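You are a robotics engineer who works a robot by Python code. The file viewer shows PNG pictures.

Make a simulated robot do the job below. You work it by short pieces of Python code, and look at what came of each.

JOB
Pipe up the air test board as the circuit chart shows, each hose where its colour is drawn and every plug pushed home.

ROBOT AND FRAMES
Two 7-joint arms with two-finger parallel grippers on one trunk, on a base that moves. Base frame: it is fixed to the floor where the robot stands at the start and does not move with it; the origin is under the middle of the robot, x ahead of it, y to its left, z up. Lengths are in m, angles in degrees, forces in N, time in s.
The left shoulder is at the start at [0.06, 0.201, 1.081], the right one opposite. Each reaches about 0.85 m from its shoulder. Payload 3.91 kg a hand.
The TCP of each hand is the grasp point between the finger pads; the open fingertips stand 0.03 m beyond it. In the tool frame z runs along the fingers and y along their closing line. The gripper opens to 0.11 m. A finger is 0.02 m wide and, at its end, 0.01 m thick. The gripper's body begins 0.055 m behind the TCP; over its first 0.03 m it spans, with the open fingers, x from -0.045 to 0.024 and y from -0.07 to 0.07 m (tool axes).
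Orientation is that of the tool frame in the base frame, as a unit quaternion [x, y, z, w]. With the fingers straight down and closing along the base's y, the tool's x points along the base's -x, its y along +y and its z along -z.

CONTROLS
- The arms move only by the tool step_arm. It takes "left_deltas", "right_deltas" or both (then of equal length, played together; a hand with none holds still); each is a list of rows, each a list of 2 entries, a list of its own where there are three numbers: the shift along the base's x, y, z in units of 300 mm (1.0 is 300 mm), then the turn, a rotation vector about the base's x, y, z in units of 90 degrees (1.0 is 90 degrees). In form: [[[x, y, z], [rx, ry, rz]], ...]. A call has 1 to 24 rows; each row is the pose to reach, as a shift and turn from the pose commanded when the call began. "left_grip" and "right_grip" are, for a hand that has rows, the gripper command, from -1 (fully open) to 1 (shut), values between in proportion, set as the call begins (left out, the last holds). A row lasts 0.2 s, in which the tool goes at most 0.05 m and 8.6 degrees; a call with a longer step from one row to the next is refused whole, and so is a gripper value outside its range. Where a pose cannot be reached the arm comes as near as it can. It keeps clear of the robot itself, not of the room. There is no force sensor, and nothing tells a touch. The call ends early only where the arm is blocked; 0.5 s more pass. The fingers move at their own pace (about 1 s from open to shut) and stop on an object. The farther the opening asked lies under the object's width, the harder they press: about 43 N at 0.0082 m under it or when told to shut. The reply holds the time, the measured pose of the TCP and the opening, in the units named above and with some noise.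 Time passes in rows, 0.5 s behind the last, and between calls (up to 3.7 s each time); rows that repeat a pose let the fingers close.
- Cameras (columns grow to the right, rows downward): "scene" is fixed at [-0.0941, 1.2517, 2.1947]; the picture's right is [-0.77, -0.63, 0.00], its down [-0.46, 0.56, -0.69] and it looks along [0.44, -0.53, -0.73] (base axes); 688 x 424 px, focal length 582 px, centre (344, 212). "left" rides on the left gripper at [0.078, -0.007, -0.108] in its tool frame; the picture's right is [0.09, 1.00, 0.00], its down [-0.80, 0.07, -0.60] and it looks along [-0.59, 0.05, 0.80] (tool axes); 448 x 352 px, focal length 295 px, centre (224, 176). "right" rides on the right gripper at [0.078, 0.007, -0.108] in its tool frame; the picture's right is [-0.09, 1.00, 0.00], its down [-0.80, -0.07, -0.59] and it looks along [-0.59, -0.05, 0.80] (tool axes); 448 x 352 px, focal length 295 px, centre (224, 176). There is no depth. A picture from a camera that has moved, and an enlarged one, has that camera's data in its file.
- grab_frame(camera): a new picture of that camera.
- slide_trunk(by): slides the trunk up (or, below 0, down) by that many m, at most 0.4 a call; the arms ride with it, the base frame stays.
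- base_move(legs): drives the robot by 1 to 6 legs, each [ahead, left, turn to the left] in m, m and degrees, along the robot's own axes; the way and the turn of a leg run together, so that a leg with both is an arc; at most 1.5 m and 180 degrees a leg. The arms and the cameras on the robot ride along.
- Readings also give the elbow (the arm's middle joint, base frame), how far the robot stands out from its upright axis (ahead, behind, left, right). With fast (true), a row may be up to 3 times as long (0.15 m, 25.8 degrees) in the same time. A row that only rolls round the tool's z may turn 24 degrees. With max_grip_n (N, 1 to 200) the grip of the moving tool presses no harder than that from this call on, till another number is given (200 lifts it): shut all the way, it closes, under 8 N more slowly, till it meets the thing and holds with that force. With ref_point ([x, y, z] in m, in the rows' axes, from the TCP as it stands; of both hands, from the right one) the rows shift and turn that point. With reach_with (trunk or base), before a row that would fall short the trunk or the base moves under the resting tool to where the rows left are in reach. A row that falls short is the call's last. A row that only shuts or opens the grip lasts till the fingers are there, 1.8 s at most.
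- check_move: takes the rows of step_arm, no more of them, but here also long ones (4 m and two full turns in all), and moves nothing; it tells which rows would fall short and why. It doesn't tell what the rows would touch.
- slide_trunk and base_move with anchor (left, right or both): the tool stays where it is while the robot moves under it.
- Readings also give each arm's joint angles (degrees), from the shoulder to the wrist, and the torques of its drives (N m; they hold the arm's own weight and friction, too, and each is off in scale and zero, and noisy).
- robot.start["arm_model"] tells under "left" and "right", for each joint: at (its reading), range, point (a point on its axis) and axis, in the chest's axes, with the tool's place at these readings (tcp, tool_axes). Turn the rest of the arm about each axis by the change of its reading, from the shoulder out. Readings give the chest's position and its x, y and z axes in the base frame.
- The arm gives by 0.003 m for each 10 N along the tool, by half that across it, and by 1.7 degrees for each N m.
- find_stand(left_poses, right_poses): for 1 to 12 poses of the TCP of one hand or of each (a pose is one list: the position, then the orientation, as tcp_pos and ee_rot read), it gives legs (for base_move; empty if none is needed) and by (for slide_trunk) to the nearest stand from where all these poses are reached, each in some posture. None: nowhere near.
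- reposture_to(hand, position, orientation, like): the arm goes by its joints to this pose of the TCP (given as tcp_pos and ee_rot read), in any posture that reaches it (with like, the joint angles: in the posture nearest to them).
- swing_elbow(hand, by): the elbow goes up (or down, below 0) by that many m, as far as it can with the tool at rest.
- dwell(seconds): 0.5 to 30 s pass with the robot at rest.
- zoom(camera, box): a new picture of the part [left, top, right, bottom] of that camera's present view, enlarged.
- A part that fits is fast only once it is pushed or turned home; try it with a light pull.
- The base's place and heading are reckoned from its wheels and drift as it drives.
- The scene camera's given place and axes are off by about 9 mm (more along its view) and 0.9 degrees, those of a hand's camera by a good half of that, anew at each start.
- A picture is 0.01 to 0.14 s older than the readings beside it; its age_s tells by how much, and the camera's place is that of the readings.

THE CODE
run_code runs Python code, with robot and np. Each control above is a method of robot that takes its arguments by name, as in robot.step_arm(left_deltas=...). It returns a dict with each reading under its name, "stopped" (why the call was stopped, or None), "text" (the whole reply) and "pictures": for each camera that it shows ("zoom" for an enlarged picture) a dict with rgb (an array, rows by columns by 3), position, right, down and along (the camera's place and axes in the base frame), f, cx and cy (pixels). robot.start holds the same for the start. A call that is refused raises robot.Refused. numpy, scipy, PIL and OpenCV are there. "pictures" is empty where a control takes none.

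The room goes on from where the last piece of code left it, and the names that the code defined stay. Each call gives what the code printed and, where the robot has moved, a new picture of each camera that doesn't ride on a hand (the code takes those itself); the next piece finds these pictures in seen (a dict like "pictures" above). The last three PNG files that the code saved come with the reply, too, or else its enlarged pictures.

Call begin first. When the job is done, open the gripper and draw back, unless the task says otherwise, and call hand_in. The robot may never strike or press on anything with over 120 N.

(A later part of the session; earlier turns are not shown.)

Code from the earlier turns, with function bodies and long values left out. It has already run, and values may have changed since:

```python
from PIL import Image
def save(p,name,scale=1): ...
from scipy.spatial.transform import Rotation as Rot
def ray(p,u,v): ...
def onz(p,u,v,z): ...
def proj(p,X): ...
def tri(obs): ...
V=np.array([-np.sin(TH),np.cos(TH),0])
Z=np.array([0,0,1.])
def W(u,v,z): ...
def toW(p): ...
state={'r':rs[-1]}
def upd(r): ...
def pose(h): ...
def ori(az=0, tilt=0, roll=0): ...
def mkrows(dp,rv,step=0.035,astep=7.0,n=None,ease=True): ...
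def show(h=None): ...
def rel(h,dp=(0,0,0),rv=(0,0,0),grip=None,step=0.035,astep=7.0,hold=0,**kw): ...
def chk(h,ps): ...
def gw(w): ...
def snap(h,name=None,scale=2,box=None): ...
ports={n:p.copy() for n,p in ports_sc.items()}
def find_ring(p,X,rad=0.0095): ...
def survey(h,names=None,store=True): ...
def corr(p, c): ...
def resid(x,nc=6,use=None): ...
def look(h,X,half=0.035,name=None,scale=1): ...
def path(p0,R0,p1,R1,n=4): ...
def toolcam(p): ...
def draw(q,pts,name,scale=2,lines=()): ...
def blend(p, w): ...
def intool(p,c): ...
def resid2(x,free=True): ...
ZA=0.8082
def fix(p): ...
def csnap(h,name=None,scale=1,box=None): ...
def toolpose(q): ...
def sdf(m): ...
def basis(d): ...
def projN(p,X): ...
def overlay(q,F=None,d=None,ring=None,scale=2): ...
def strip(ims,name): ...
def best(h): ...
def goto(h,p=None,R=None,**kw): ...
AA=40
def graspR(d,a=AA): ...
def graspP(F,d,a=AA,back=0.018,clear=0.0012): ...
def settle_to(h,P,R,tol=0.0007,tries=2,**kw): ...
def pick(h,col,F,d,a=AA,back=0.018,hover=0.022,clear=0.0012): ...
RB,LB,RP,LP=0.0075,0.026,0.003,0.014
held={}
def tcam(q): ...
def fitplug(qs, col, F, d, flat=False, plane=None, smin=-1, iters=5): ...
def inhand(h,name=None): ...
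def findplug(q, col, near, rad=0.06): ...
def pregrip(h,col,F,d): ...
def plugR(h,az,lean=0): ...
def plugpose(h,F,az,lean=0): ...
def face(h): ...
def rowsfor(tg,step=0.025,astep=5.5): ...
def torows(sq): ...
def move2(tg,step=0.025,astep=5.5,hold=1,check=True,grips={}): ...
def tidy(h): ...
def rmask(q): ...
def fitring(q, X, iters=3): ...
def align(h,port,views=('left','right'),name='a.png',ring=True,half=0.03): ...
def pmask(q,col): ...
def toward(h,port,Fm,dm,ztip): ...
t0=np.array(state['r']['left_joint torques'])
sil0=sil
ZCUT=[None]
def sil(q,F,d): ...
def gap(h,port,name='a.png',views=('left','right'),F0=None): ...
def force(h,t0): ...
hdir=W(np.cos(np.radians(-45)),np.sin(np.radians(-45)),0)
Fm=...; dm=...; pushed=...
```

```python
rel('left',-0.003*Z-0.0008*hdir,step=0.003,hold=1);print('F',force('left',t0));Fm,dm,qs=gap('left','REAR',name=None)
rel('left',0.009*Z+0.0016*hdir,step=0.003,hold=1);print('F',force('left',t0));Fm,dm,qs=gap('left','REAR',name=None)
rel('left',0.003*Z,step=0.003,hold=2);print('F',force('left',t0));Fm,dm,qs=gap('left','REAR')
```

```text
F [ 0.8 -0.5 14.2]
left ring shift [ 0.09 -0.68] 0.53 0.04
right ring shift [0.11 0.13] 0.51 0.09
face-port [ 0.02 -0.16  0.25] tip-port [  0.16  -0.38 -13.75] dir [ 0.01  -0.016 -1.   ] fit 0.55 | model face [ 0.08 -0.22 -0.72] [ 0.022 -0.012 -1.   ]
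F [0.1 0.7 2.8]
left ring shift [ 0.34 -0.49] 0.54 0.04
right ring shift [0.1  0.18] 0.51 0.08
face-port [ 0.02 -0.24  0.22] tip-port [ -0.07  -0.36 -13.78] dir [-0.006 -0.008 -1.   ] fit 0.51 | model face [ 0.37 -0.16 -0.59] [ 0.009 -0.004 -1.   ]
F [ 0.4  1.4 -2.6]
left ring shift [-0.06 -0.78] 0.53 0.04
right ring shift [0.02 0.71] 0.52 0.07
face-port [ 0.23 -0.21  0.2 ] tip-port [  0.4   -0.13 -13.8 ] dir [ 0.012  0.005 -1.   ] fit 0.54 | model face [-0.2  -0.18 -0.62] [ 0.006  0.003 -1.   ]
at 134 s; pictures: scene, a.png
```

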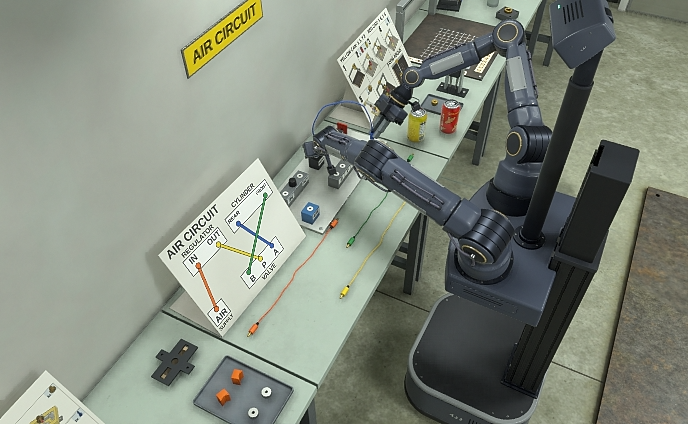

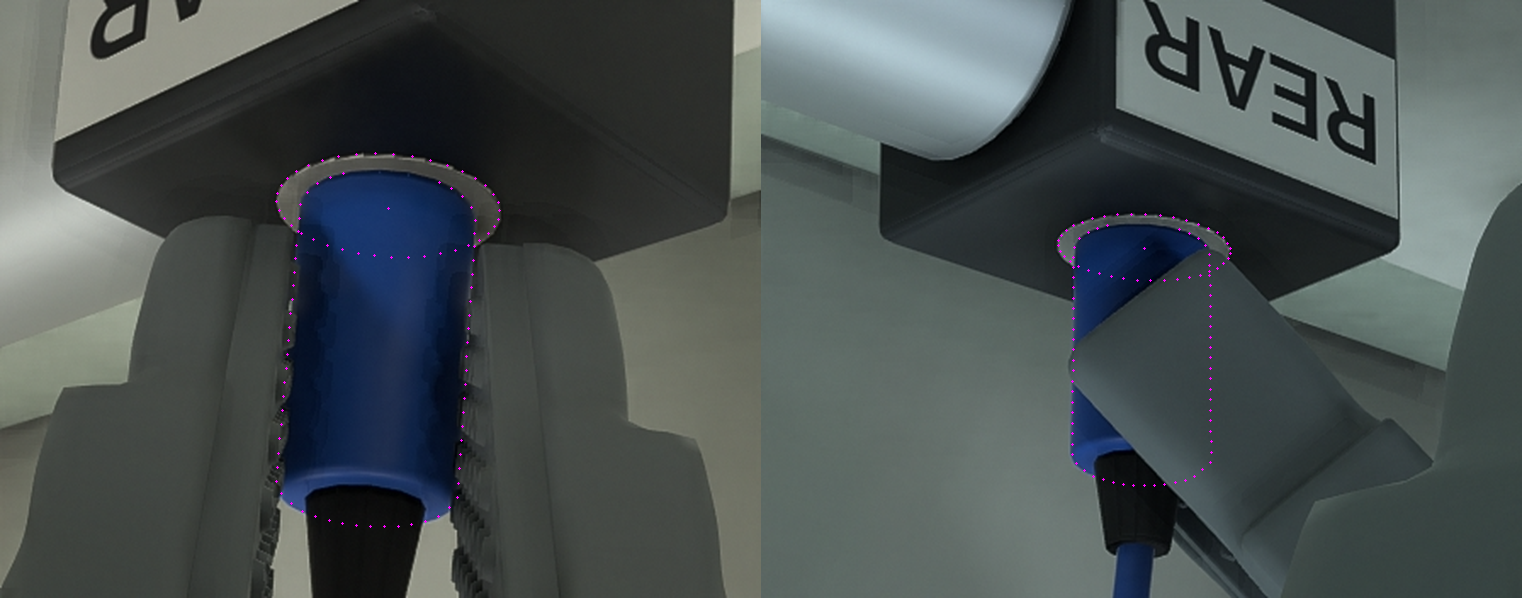

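```python
def release(h,w=0.028,back=0.06):
    rel(h,grip=gw(w),hold=3)
    P,R=best(h);hd=R.apply([0,0,1]);hd[2]=0;hd/=np.linalg.norm(hd)
    rel(h,-0.025*hd+0.012*Z,step=0.008)
    rel(h,-(back-0.025)*hd+0.04*Z,step=0.02,hold=1)
    held[h]=None
def viewpose(X,az,dist=0.25,elev=25,off=0):
    # camera looks at X from azimuth az, X seen about 14 degrees above the picture's centre row (just past the fingertips)
    R=ori(az+off,90-elev-36.3+17)
    hd=W(np.cos(np.radians(az)),np.sin(np.radians(az)),0)
    C=X-dist*(np.cos(np.radians(elev))*hd-np.sin(np.radians(elev))*Z)
    return C-R.apply([0.078,0,-0.1085]),R
rel('left',-0.002*Z)
release('left')
P,R=viewpose(ports['A']+0.012*Z,-45,0.29,27);print(toW(P),toW(R.apply([0,0,1])))
ok=move2({'left':(P,R)},grips={'left':-1})
ok=move2({'right':plugpose('right',ports['A']+0.06*Z,45,0)})
if ok: ok=move2({'right':plugpose('right',ports['A']+0.028*Z,45,0)},step=0.012)
show()
csnap('scene','b.png',2,box=[270,80,440,250]);csnap('left','c.png',2)
Fm,dm,qs=align('right','A',half=0.04)
```

```text
[ 0.77492515 -0.00853101  0.97560414] [ 0.48852764 -0.48852764 -0.72296715]
left W [ 0.7742 -0.0068  0.9776] z [ 0.486 -0.489 -0.724] x [-0.514  0.51  -0.689] w 0.11 q [-18.7, 41.6, 3.5, 104.0, -18.4, 2.4, -11.6] elb [0.51 0.25 1.34]
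right W [ 0.8509 -0.1129  0.9197] z [ 0.456  0.454 -0.765] x [-0.542 -0.54  -0.644] w 0.0134 q [23.7, 49.6, 29.1, 90.9, -26.9, 18.4, -35.2] elb [ 0.54 -0.34  1.25]
left ring shift [ 0.35 -0.3 ] 0.64 0.03
right ring shift [-0.33  0.26] 0.63 0.03
face-port [ 0.3   0.03 28.97] tip-port [ 0.32  0.05 14.97] dir [ 0.001  0.001 -1.   ] fit 0.67 | model face [ 0.76 -0.06 29.11] [ 0.001  0.001 -1.   ]
at 142 s; pictures: scene, b.png, c.png, a.png
```

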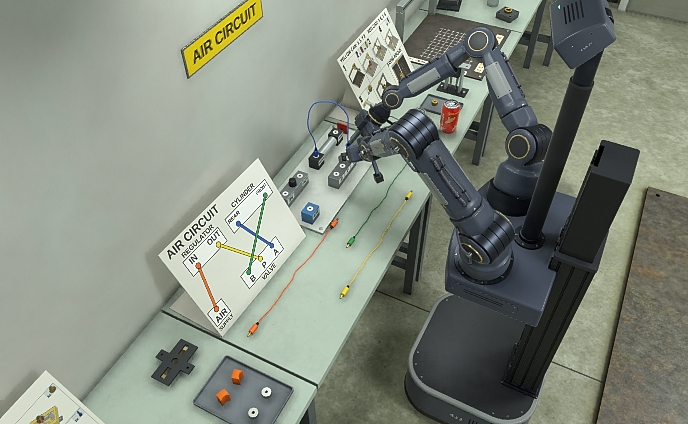

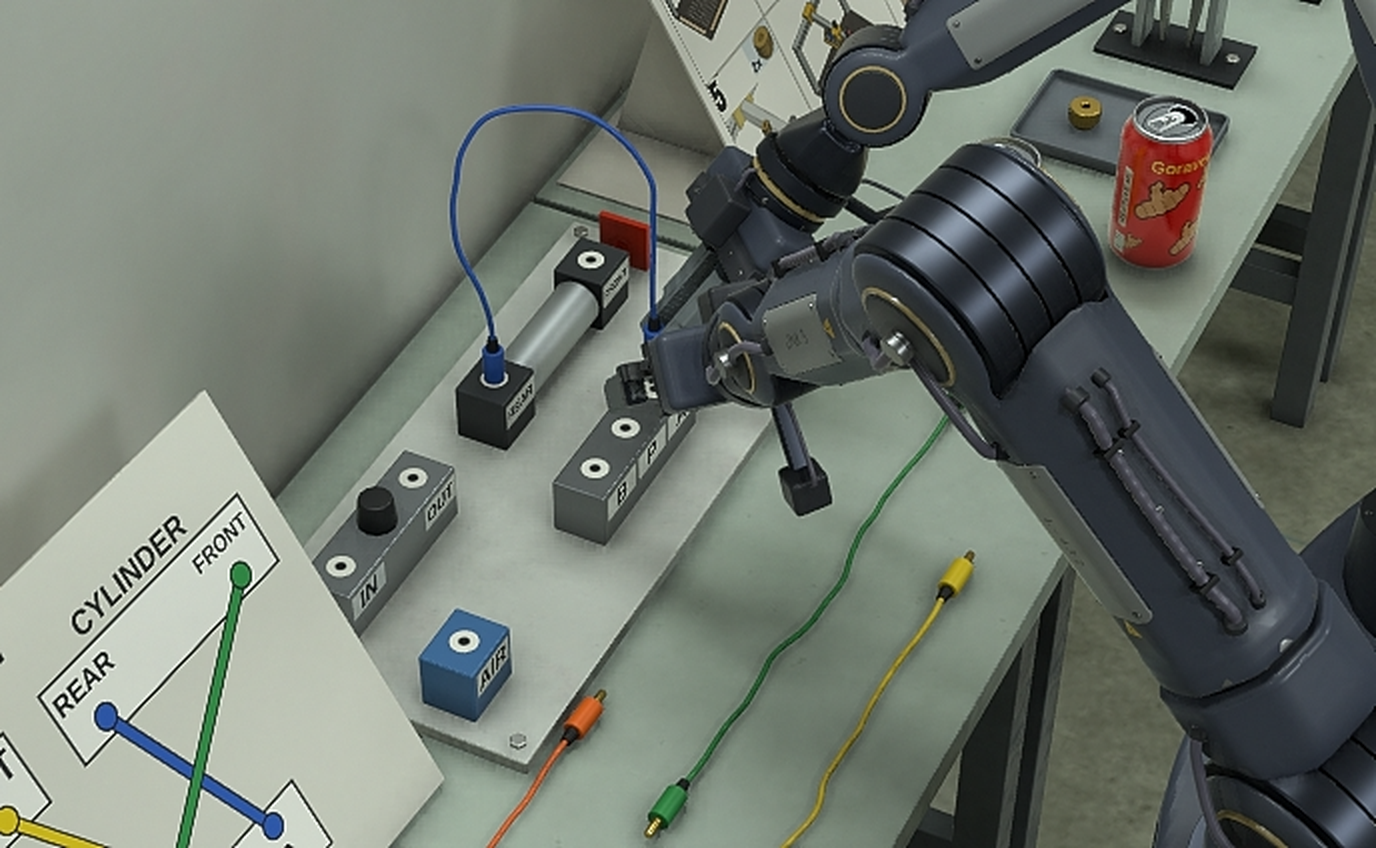

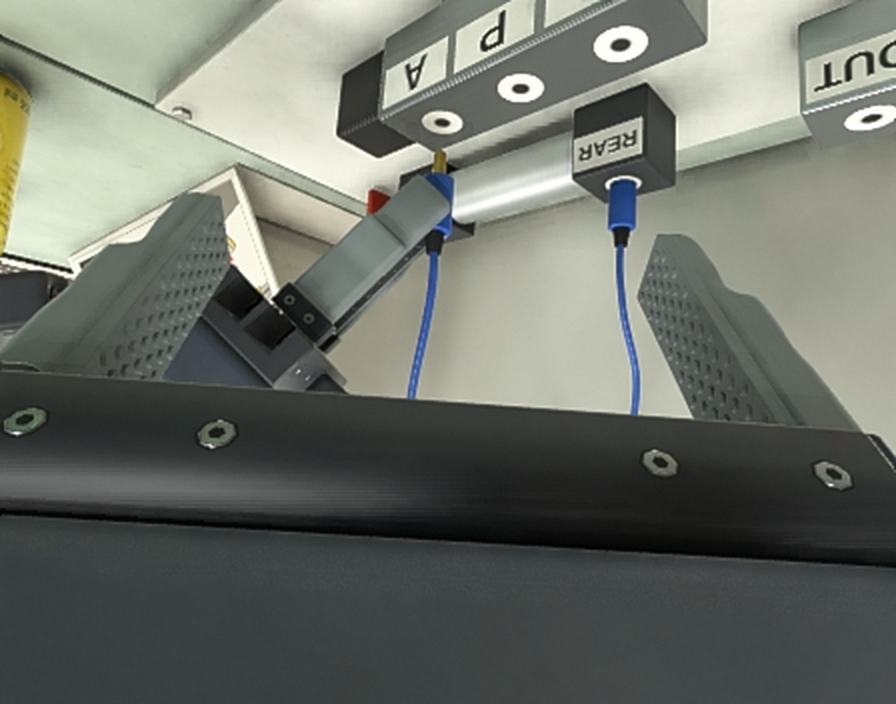

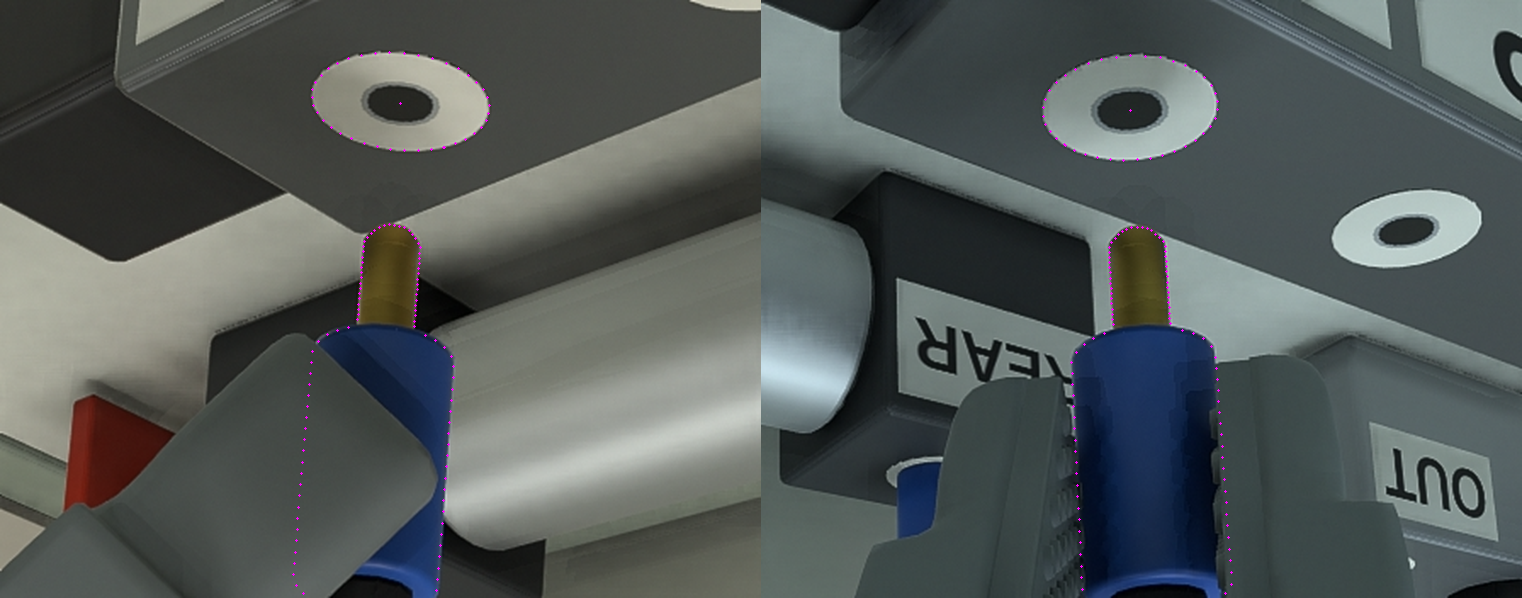

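```python
import io,contextlib
def quiet(fn,*a,**k):
    with contextlib.redirect_stdout(io.StringIO()): return fn(*a,**k)
def insert(h,port,Fm,dm,views=('left','right')):
    X=ports[port];mm=lambda v:(toW(v)*1000).round(1)
    for i in range(4):
        toward(h,port,Fm,dm,0.003)
        Fm,dm,qs=quiet(align,h,port,views=views,half=0.035,name=None);tip=Fm+LP*dm-X;print('hover tip',mm(tip),toW(dm).round(3))
        if np.linalg.norm(tip[:2])<0.0007: break
    else:
        print('not aligned');return False
    im0=[overlay(q,Fm,dm,X,scale=1) for q in qs]
    t0=np.array(state['r'][h+'_joint torques']);P,R=best(h);hd=R.apply([0,0,1]);hd[2]=0;hd/=np.linalg.norm(hd)
    toward(h,port,Fm,dm,-0.006);zc=0.008;lat=0
    def meas():
        F,d,qs=quiet(gap,h,port,name=None,views=views);f=force(h,t0);print('cmd',round(zc*1000,1),'face',mm(F-X),'dir',toW(d).round(3),'F',f);return F,d,qs,f
    def pic(F,d,qs): strip(im0+[overlay(q,F,d,X,scale=1) for q in qs],'a.png')
    F,d,qs,f=meas()
    if (F-X)[2]>0.0115: print('did not enter');pic(F,d,qs);return False
    while (F-X)[2]>0.0007:
        if f[2]>32 or zc<-0.014: print('stuck');pic(F,d,qs);return False
        l=0.0008 if zc<0.003 else 0
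        rel(h,-0.0035*Z-l*hd,step=0.0035,hold=1);zc-=0.0035;lat+=l
        F,d,qs,f=meas()
    rel(h,-0.0025*Z-0.0005*hd,hold=1);zc-=0.0025;lat+=0.0005;F,d,qs,f=meas()
    rel(h,(0.003-zc)*Z+lat*hd,step=0.003,hold=2);zc=0.003;F,d,qs,f=meas();pic(F,d,qs)
    rel(h,-0.0025*Z,hold=1)
    return (F-X)[2]<0.0007
print(insert('right','A',Fm,dm))
```

```text
hover tip [1.  0.9 3.7] [ 0.004  0.001 -1.   ]
hover tip [-0.  -0.2  2.5] [ 0.002  0.    -1.   ]
cmd 8.0 face [-0.1 -0.1  9.7] dir [-0.002  0.012 -1.   ] F [ 0.2 -0.1  3.5]
cmd 4.5 face [-0.3  0.   6.1] dir [-0.045  0.039 -0.998] F [-1.7 -1.2  4.7]
cmd 1.0 face [-0.3  0.1  5. ] dir [-0.041  0.048 -0.998] F [-2.8 -2.8  8.9]
cmd -2.5 face [-0.2 -0.1  3.7] dir [-0.034  0.044 -0.998] F [-1.4 -1.2 12.3]
cmd -6.0 face [ 1.  -1.2  0.1] dir [-0.027  0.026 -0.999] F [2.7 2.1 7.6]
cmd -8.5 face [ 0.3 -0.7 -0.7] dir [-0.033  0.042 -0.999] F [-0.6  0.7 15.5]
cmd 3.0 face [ 1.4 -1.3  0.3] dir [-0.014 -0.    -1.   ] F [  2.7  -1.6 -10.1]
True
at 150 s; pictures: scene, a.png
```

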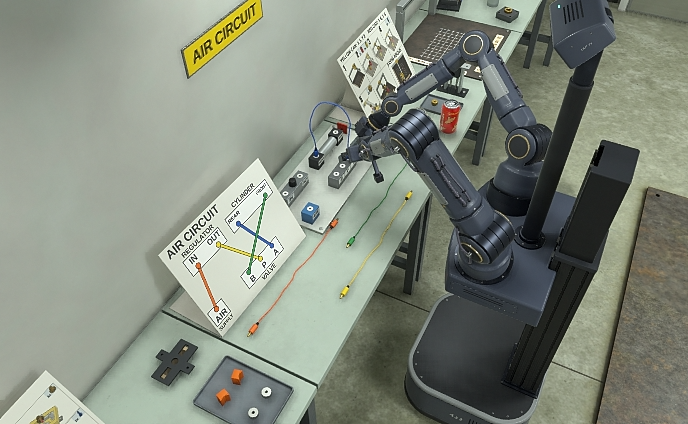

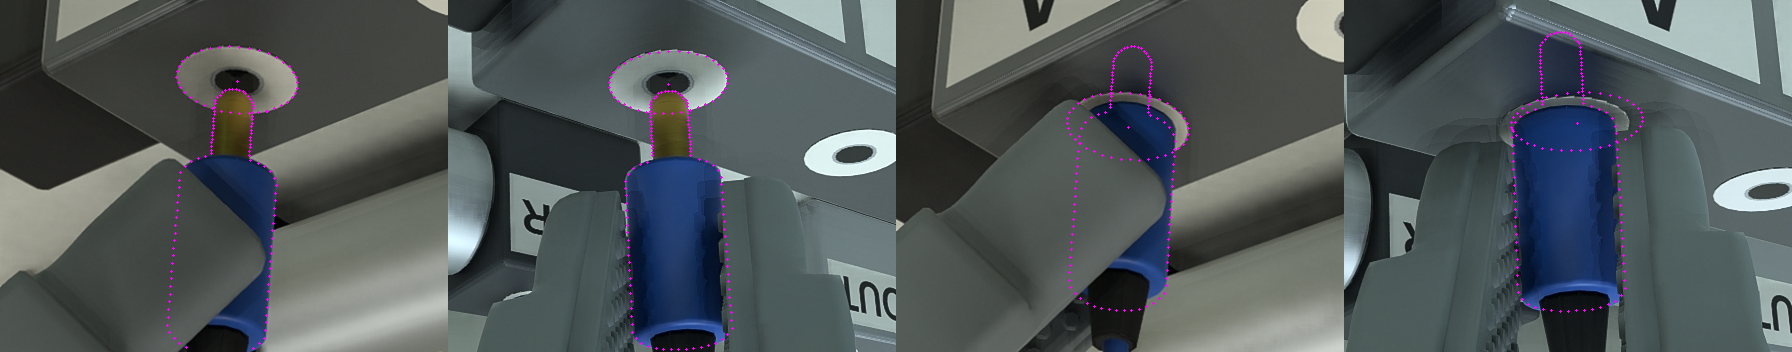

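```python
def closeup(port,views=('left','right'),name='a.png',half=0.022,scale=1.6):
    ims=[]
    for v in views:
        q=look(v,ports[port]+0.006*Z,half);im=Image.fromarray(np.asarray(q['rgb']).astype(np.uint8));im=im.point(lambda x:int(255*(x/255)**0.7));ims.append(im.resize((int(448*scale),int(352*scale)),Image.LANCZOS))
    if name: strip(ims,name)
    return ims
closeup('A')
release('right')
closeup('A',name='b.png');show()
```

```text
left W [ 0.7749 -0.0078  0.9762] z [ 0.488 -0.489 -0.723] x [-0.515  0.508 -0.69 ] w 0.11 q [-18.6, 41.7, 3.5, 104.0, -18.4, 2.4, -11.6] elb [0.51 0.25 1.34]
right W [ 0.8082 -0.1552  0.9417] z [ 0.456  0.454 -0.765] x [-0.542 -0.54  -0.644] w 0.0285 q [34.2, 42.1, 35.4, 99.4, -25.1, 19.8, -39.8] elb [ 0.48 -0.38  1.27]
at 154 s; pictures: scene, a.png, b.png
```

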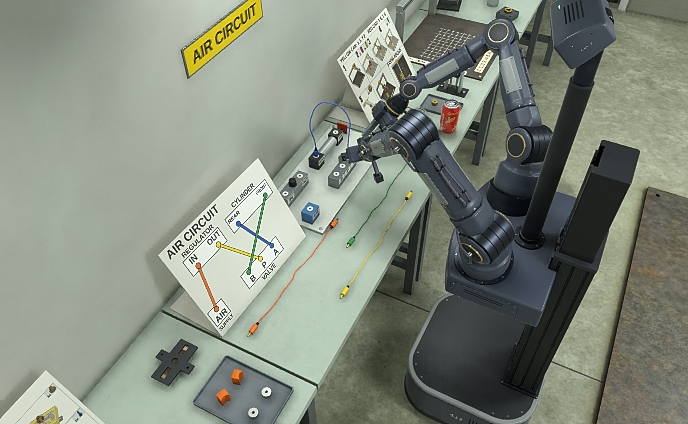

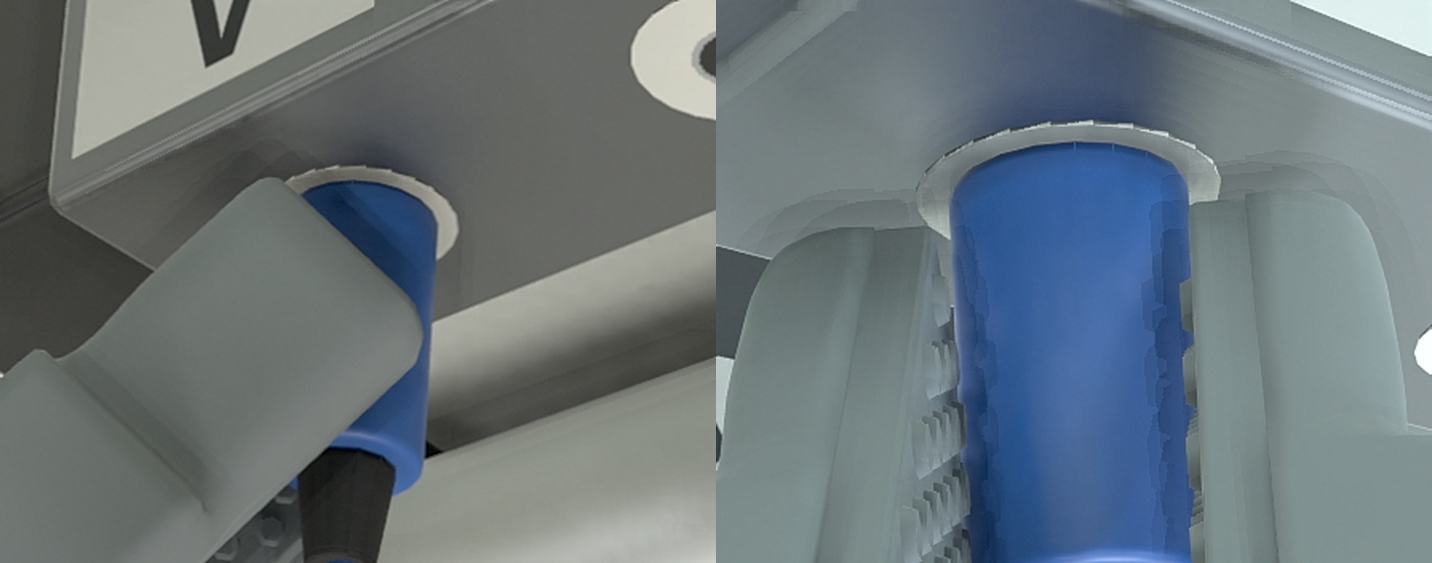

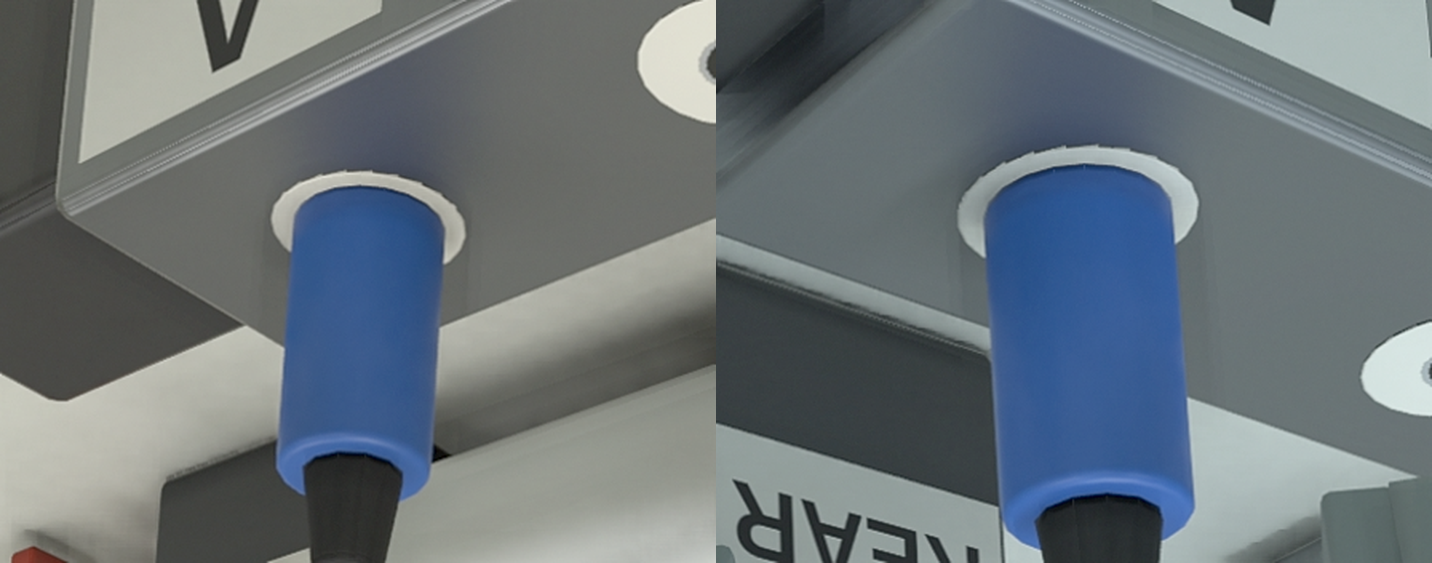

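```python
ok=move2({'left':(W(0.68,0.20,1.0),ori(-70,10)),'right':(W(0.70,-0.14,0.98),ori(70,10))},grips={'left':gw(0.034),'right':gw(0.034)})
ok=move2({'left':(W(0.63,0.36,0.93),ori(-90,-30)),'right':(W(0.62,-0.07,0.95),ori(90,-15))});show()
def locate(h,col,near,sgn,rad=0.06):
    q=csnap(h);C,d=findplug(q,col,near,rad);d=d*np.sign(d@sgn)
    q=look(h,C,0.04);F,d,g=fitplug([q],col,C+0.013*d,d,flat=True);print(col,toW(F).round(4),toW(d).round(3),round(g,2))
    return F,d,overlay(q,F,d,scale=1.3)
Fl,dl,i1=locate('left','yellow',W(0.63,0.38,ZA),V)
Fr,dr,i2=locate('right','yellow',W(0.62,-0.07,ZA),-V)
strip([i1,i2],'a.png')
```

```text
left W [0.6278 0.3602 0.932 ] z [ 0.002  0.497 -0.868] x [0.003 0.868 0.497] w 0.0342 q [4.7, 27.9, 2.7, 119.4, -68.3, 56.9, -40.2] elb [0.46 0.35 1.36]
right W [ 0.6213 -0.0692  0.9514] z [ 0.001 -0.262 -0.965] x [-0.004 -0.965  0.262] w 0.0345 q [-6.0, 38.7, 27.8, 112.7, -52.1, 66.8, -22.0] elb [ 0.51 -0.24  1.34]
yellow [0.6319 0.3866 0.8082] [ 0.018  1.    -0.   ] 0.98
yellow [ 0.6229 -0.0829  0.8082] [-0.016 -1.     0.   ] 0.84
at 159 s; pictures: scene, a.png
```

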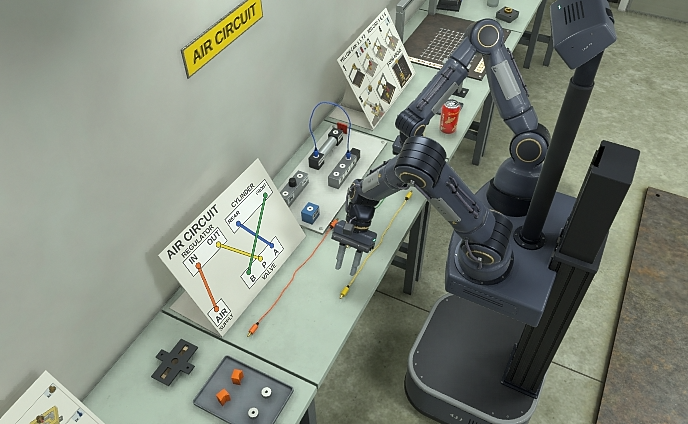

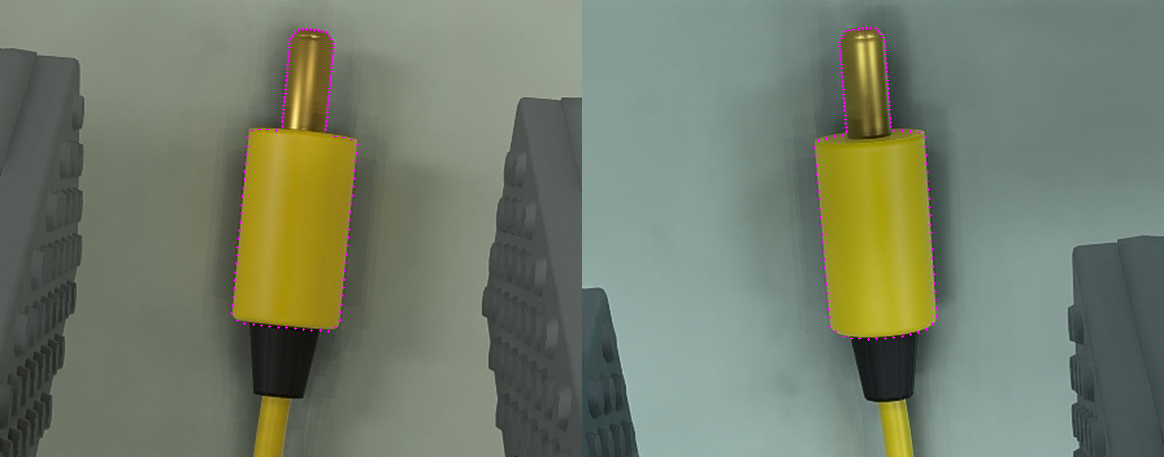

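```python
def take(h,col,F,d,back=0.019,w=0.03,a=AA):
    P,R=graspP(F,d,a,back)
    if not move2({h:(P+0.06*Z,R)},grips={h:gw(w)}): return None
    F,d,q=pick(h,col,F,d,a=a,back=back)
    im=pregrip(h,col,F,d)
    if abs(held[h]['F'][1])>0.002: print('off centre');held[h]=None;return [im]
    rel(h,grip=gw(0.017),hold=1);rel(h,grip=1,hold=3)
    dw=np.r_[d[:2],0]
    rel(h,0.03*Z-0.004*dw,step=0.012);show(h)
    F,d,qt=inhand(h);held[h].update(F=F,d=d);tidy(h)
    return [im,overlay(qt,F,d,scale=1.5)]
ims=take('left','yellow',Fl,dl);strip(ims,'a.png')
if held['left']:
    ok=move2({'left':plugpose('left',W(0.632,0.36,0.855),-91,40)});show()
    Fr,dr,i2=locate('right','yellow',Fr,-V);csnap('right','b.png',2)
```

```text
refit [0.6318 0.3872 0.8082] [0.019 1.    0.   ] 0.93
err [-1.  -1.6 -0.5] [-0.05  0.18 -0.1 ]
in tool [0.0082 0.0004 0.0405] [ 0.643 -0.001  0.766] 0.88
left W [0.6315 0.3467 0.8572] z [ 0.014  0.766 -0.643] x [0.019 0.643 0.766] w 0.0135 q [-4.7, 52.2, -3.5, 116.7, -83.7, 68.0, -12.8] elb [0.57 0.28 1.28]
in hand [ 0.0081 -0.0002  0.0404] [0.643 0.001 0.766] ang 40.0 0.9
left W [0.6312 0.3512 0.8956] z [ 0.004 -0.002 -1.   ] x [ 0.013  1.    -0.002] w 0.0135 q [30.6, 27.0, 15.8, 114.9, -42.1, 40.8, -74.8] elb [0.43 0.41 1.34]
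right W [ 0.6205 -0.0693  0.9509] z [ 0.001 -0.26  -0.966] x [-0.004 -0.966  0.26 ] w 0.0345 q [-5.9, 38.4, 28.0, 112.6, -51.8, 67.1, -22.3] elb [ 0.5  -0.24  1.34]
yellow [ 0.6224 -0.0788  0.8082] [-0.015 -1.     0.   ] 1.0
at 170 s; pictures: scene, a.png, b.png
```

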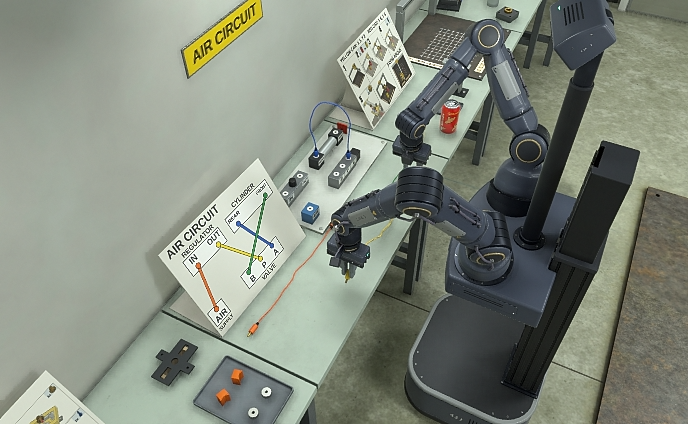

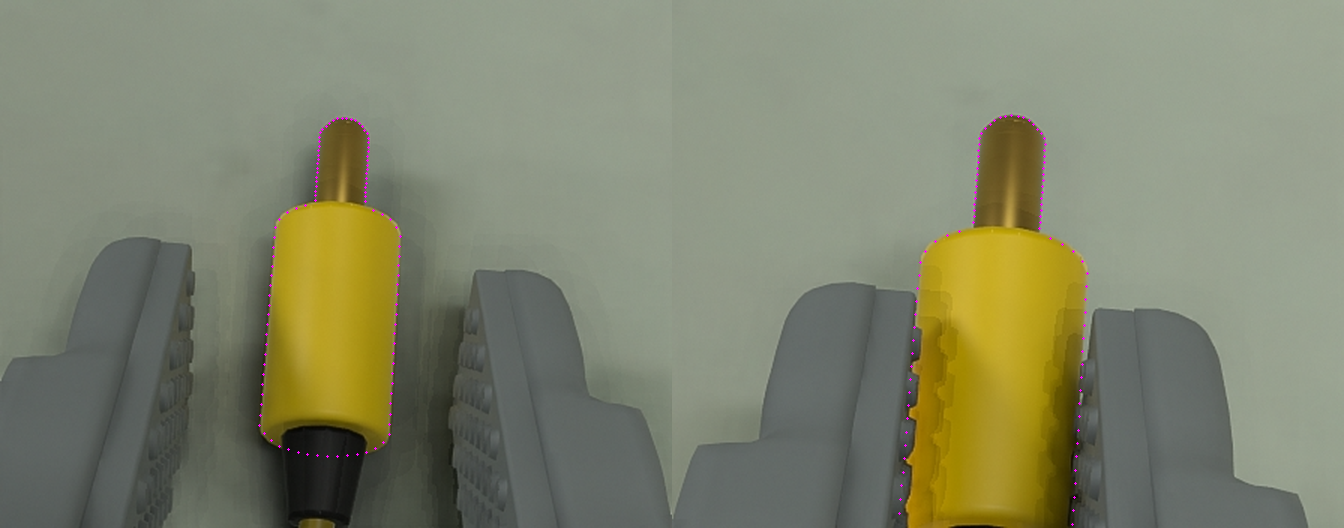

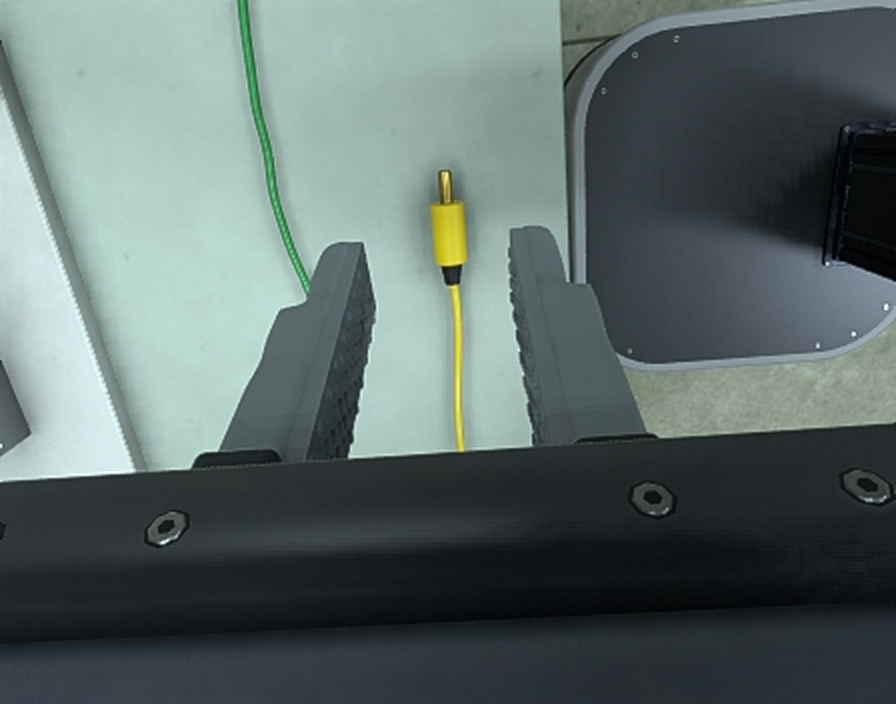

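```python
ims=take('right','yellow',Fr,dr,back=0.0185)
if ims: strip(ims,'a.png')
if held['right']:
    ok=move2({'right':plugpose('right',W(0.65,-0.06,0.90),90,40),'left':plugpose('left',W(0.66,0.30,0.89),-85,40)})
    if ok: ok=move2({'right':plugpose('right',W(0.73,-0.08,0.93),50,0),'left':plugpose('left',W(0.76,0.15,0.93),-45,0)})
    show();csnap('scene','b.png',2,box=[270,80,440,250])
```

```text
refit [ 0.6224 -0.0774  0.8082] [-0.018 -1.     0.   ] 0.79
err [-1.   0.9  0.3] [-0.24  0.22 -0.17]
in tool [ 0.0078 -0.0016  0.0414] [ 0.64  -0.003  0.768] 0.72
right W [ 0.6232 -0.0376  0.8592] z [-0.015 -0.766 -0.643] x [-0.014 -0.643  0.766] w 0.0132 q [-25.6, 71.2, 14.2, 93.8, -59.6, 89.3, -5.9] elb [ 0.59 -0.08  1.23]
in hand [ 0.0082 -0.0001  0.0418] [ 0.64  -0.002  0.768] ang 39.8 0.74
left W [0.7478 0.1626 0.9654] z [ 0.453 -0.454 -0.767] x [-0.54   0.545 -0.642] w 0.0135 q [21.5, 31.3, 25.4, 113.6, -13.0, 10.7, -40.4] elb [0.46 0.39 1.33]
right W [ 0.7163 -0.0976  0.9665] z [ 0.413  0.488 -0.769] x [-0.49  -0.593 -0.639] w 0.0133 q [34.2, 32.1, 40.2, 118.2, -33.8, 13.6, -26.4] elb [ 0.45 -0.36  1.31]
at 185 s; pictures: scene, a.png, b.png
```

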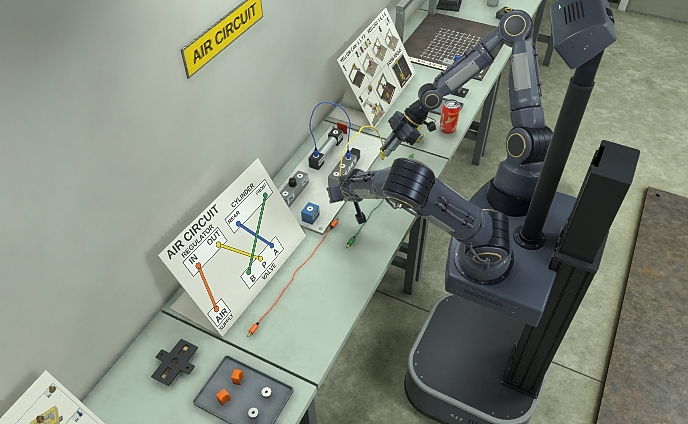

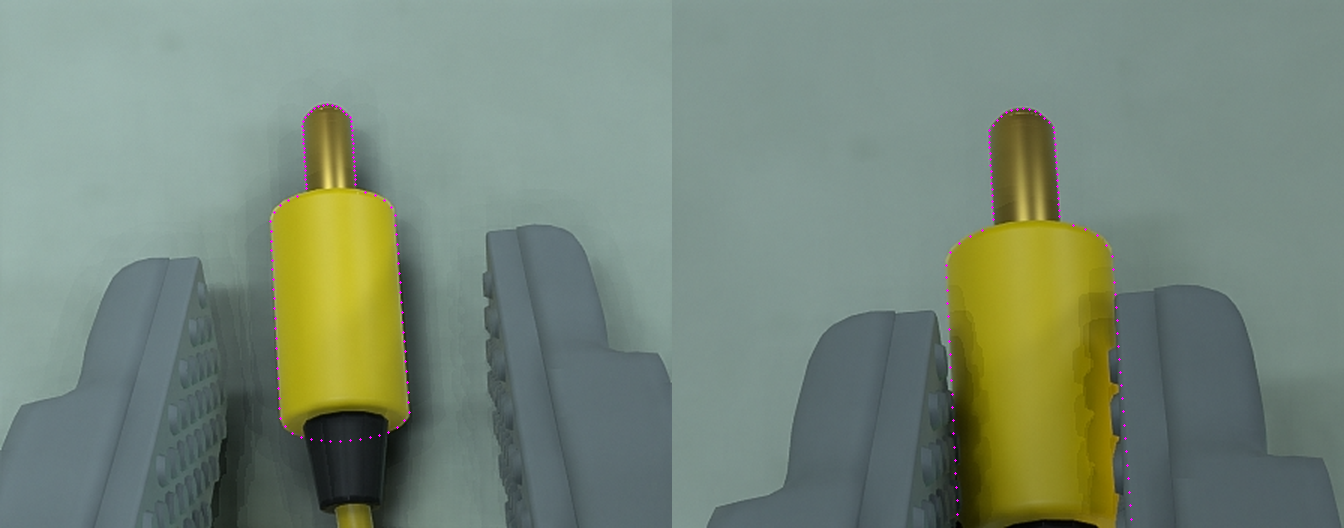

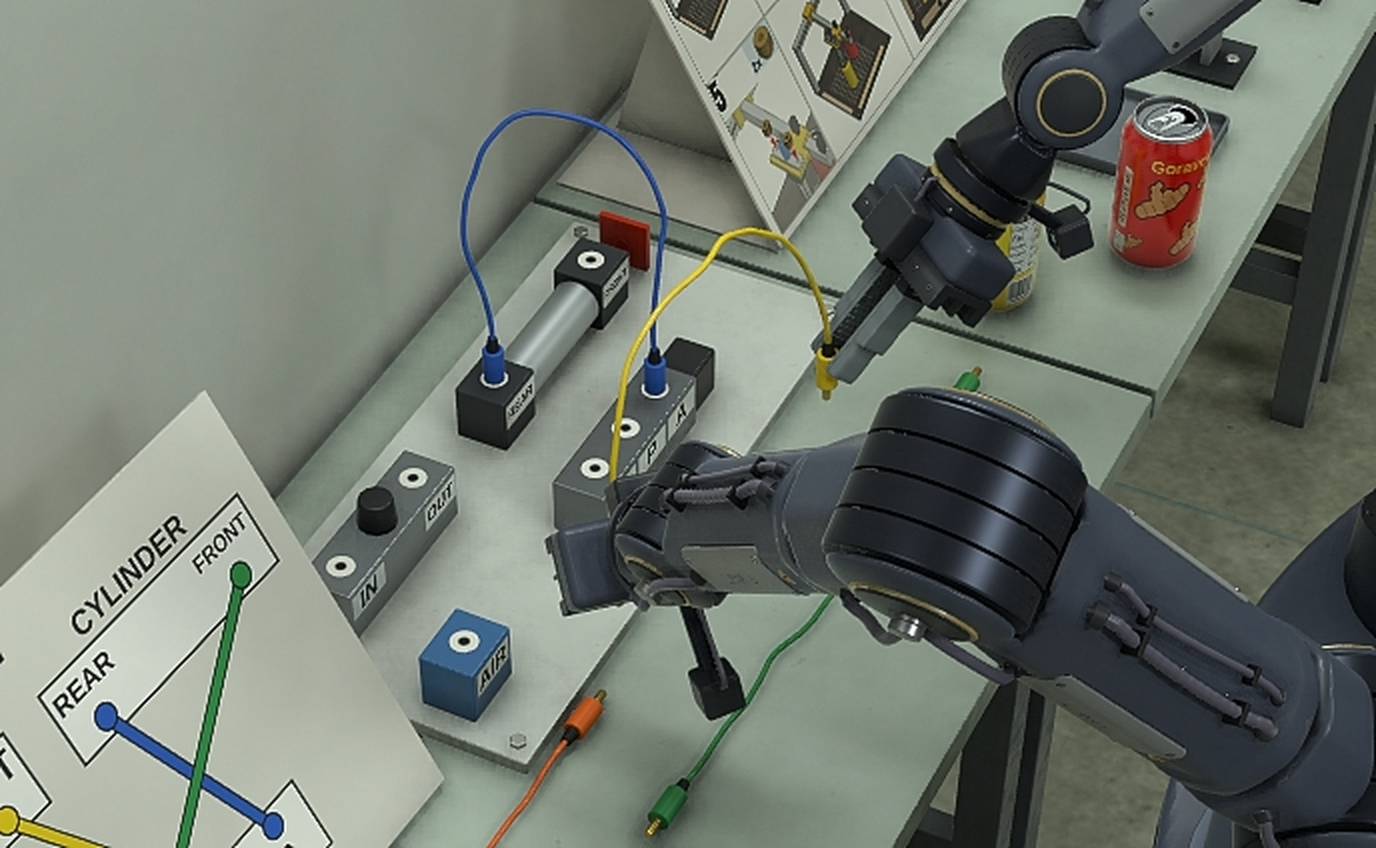

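```python
ok=move2({'right':plugpose('right',W(0.79,-0.045,0.93),54,0),'left':plugpose('left',ports['OUT']+0.07*Z,-35,0)})
if ok: ok=move2({'left':plugpose('left',ports['OUT']+0.028*Z,-35,0)},step=0.012)
show();csnap('scene','b.png',2,box=[270,80,440,250])
Fm,dm,qs=align('left','OUT',half=0.04)
```

```text
left W [0.9489 0.0683 0.9193] z [ 0.53  -0.37  -0.763] x [-0.624  0.439 -0.646] w 0.0135 q [-5.1, 62.1, 6.6, 66.3, -12.9, 19.4, -23.6] elb [0.59 0.26 1.24]
right W [ 0.7771 -0.0607  0.9656] z [ 0.371  0.52  -0.769] x [-0.452 -0.622 -0.639] w 0.0132 q [26.0, 41.7, 39.1, 103.8, -34.6, 21.4, -27.8] elb [ 0.5  -0.35  1.28]
left ring shift [-0.29  0.61] 1.0 0.09
right ring shift [-0.06 -0.37] 1.0 0.04
face-port [-2.72  0.91 27.43] tip-port [-2.63  0.92 13.43] dir [ 0.006  0.001 -1.   ] fit 0.67 | model face [-2.16  0.13 27.59] [ 0.005 -0.001 -1.   ]
at 190 s; pictures: scene, b.png, a.png
```

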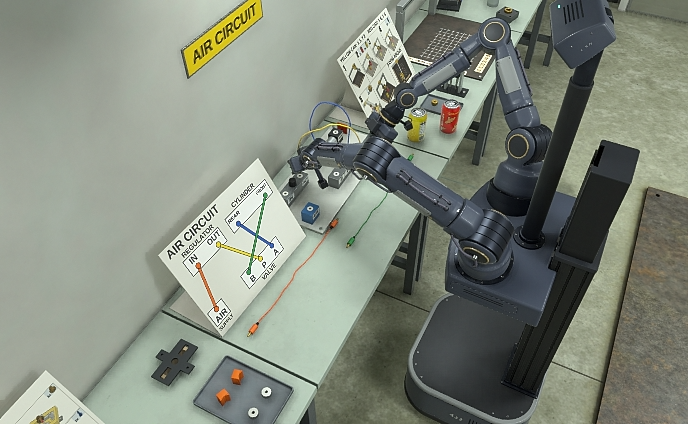

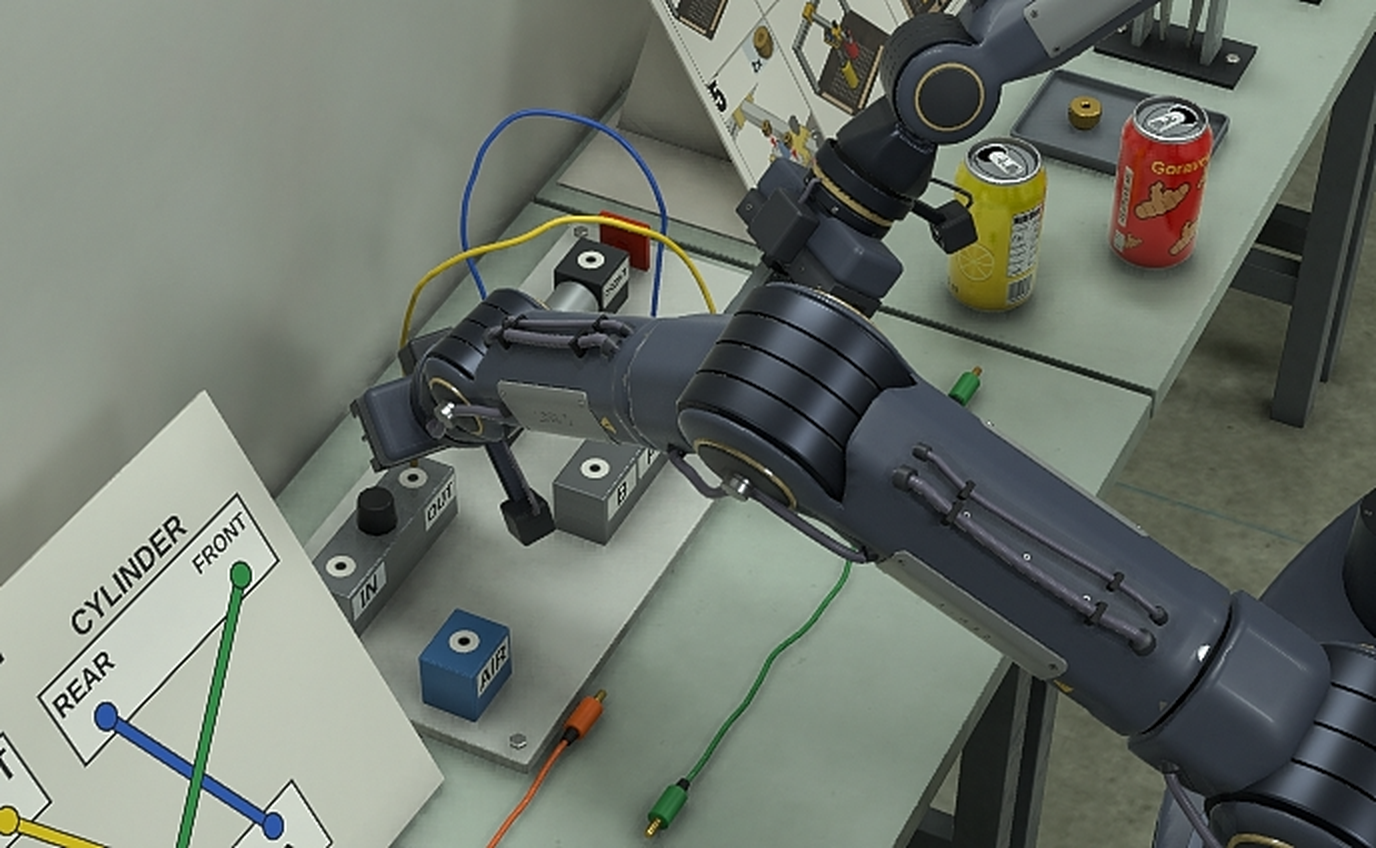

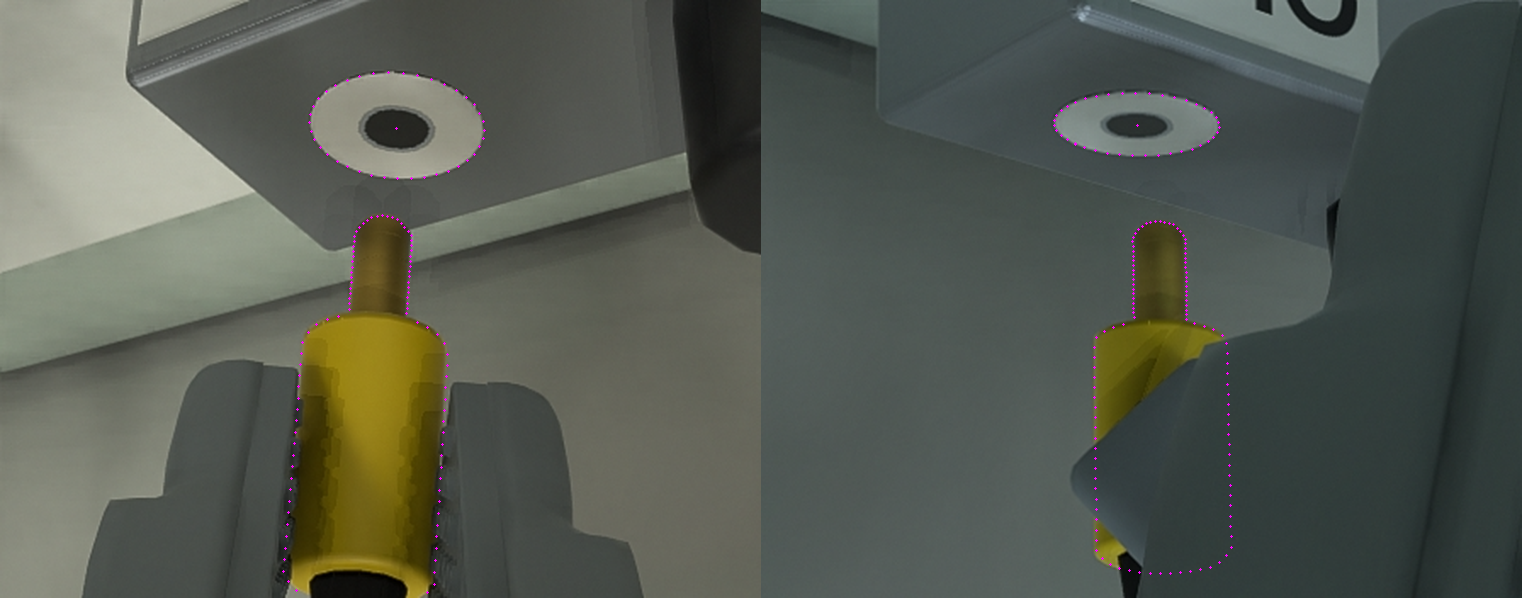

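```python
def insert(h,port,Fm,dm,views=('left','right')):
    X=ports[port];mm=lambda v:(toW(v)*1000).round(1)
    for i in range(4):
        toward(h,port,Fm,dm,0.003)
        Fm,dm,qs=quiet(align,h,port,views=views,half=0.035,name=None);tip=Fm+LP*dm-X;print('hover tip',mm(tip),toW(dm).round(3))
        if np.linalg.norm(tip[:2])<0.0007: break
    else:
        print('not aligned');return False
    im0=[overlay(q,Fm,dm,X,scale=1) for q in qs]
    t0=np.array(state['r'][h+'_joint torques']);P,R=best(h);hd=R.apply([0,0,1]);hd[2]=0;hd/=np.linalg.norm(hd)
    toward(h,port,Fm,dm,-0.006);zc=0.008;lat=0
    def meas():
        F,d,qs=quiet(gap,h,port,name=None,views=views);f=force(h,t0);zm=(face(h)[0]-X)[2]
        print('cmd',round(zc*1000,1),'face',mm(F-X),'arm',round(zm*1000,1),'F',f);return F,d,qs,f,zm
    def pic(): strip(im0+closeup(port,views,name=None,scale=1),'a.png')
    F,d,qs,f,zm=meas()
    if (F-X)[2]>0.012: print('did not enter');pic();return False
    while ((F-X)[2]+zm)/2>0.0012:
        if f[2]>32 or zc<-0.014: print('stuck');pic();return False
        l=0.0008 if zc<0.003 else 0
        rel(h,-0.0035*Z-l*hd,step=0.0035,hold=1);zc-=0.0035;lat+=l
        F,d,qs,f,zm=meas()
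    rel(h,-0.0025*Z-0.0005*hd,hold=1);zc-=0.0025;lat+=0.0005;F,d,qs,f,zm=meas()
    rel(h,(0.002-zc)*Z+lat*hd,step=0.003,hold=2);zc=0.002;F,d,qs,f,zm=meas();pic()
    rel(h,-0.002*Z,hold=1)
    return ((F-X)[2]+zm)/2<0.0012
print(insert('left','OUT',Fm,dm))
```

```text
hover tip [0.3 0.8 3.7] [ 0.002  0.001 -1.   ]
hover tip [ 0.4 -0.1  2.6] [ 0.002  0.003 -1.   ]
cmd 8.0 face [ 0.1 -0.1  9.6] arm 10.0 F [-1.5  1.4  3.6]
cmd 4.5 face [ 0.  -0.2  6.2] arm 7.6 F [-0.   0.8  2.6]
cmd 1.0 face [ 3.8 -2.5  3.6] arm 6.2 F [-3.2  2.5  8. ]
cmd -2.5 face [-0.1 -0.1  4.2] arm 4.0 F [-3.   1.8 11.9]
cmd -6.0 face [ 2.1 -1.1 -2.5] arm 0.9 F [-1.1  1.6  9.9]
cmd -8.5 face [10.5  0.6 -8. ] arm 0.6 F [-1.8  1.1 13.2]
cmd 2.0 face [ 8.7  1.2 -8.6] arm 0.3 F [ 1.4  0.3 -4.1]
True
at 197 s; pictures: scene, a.png
```

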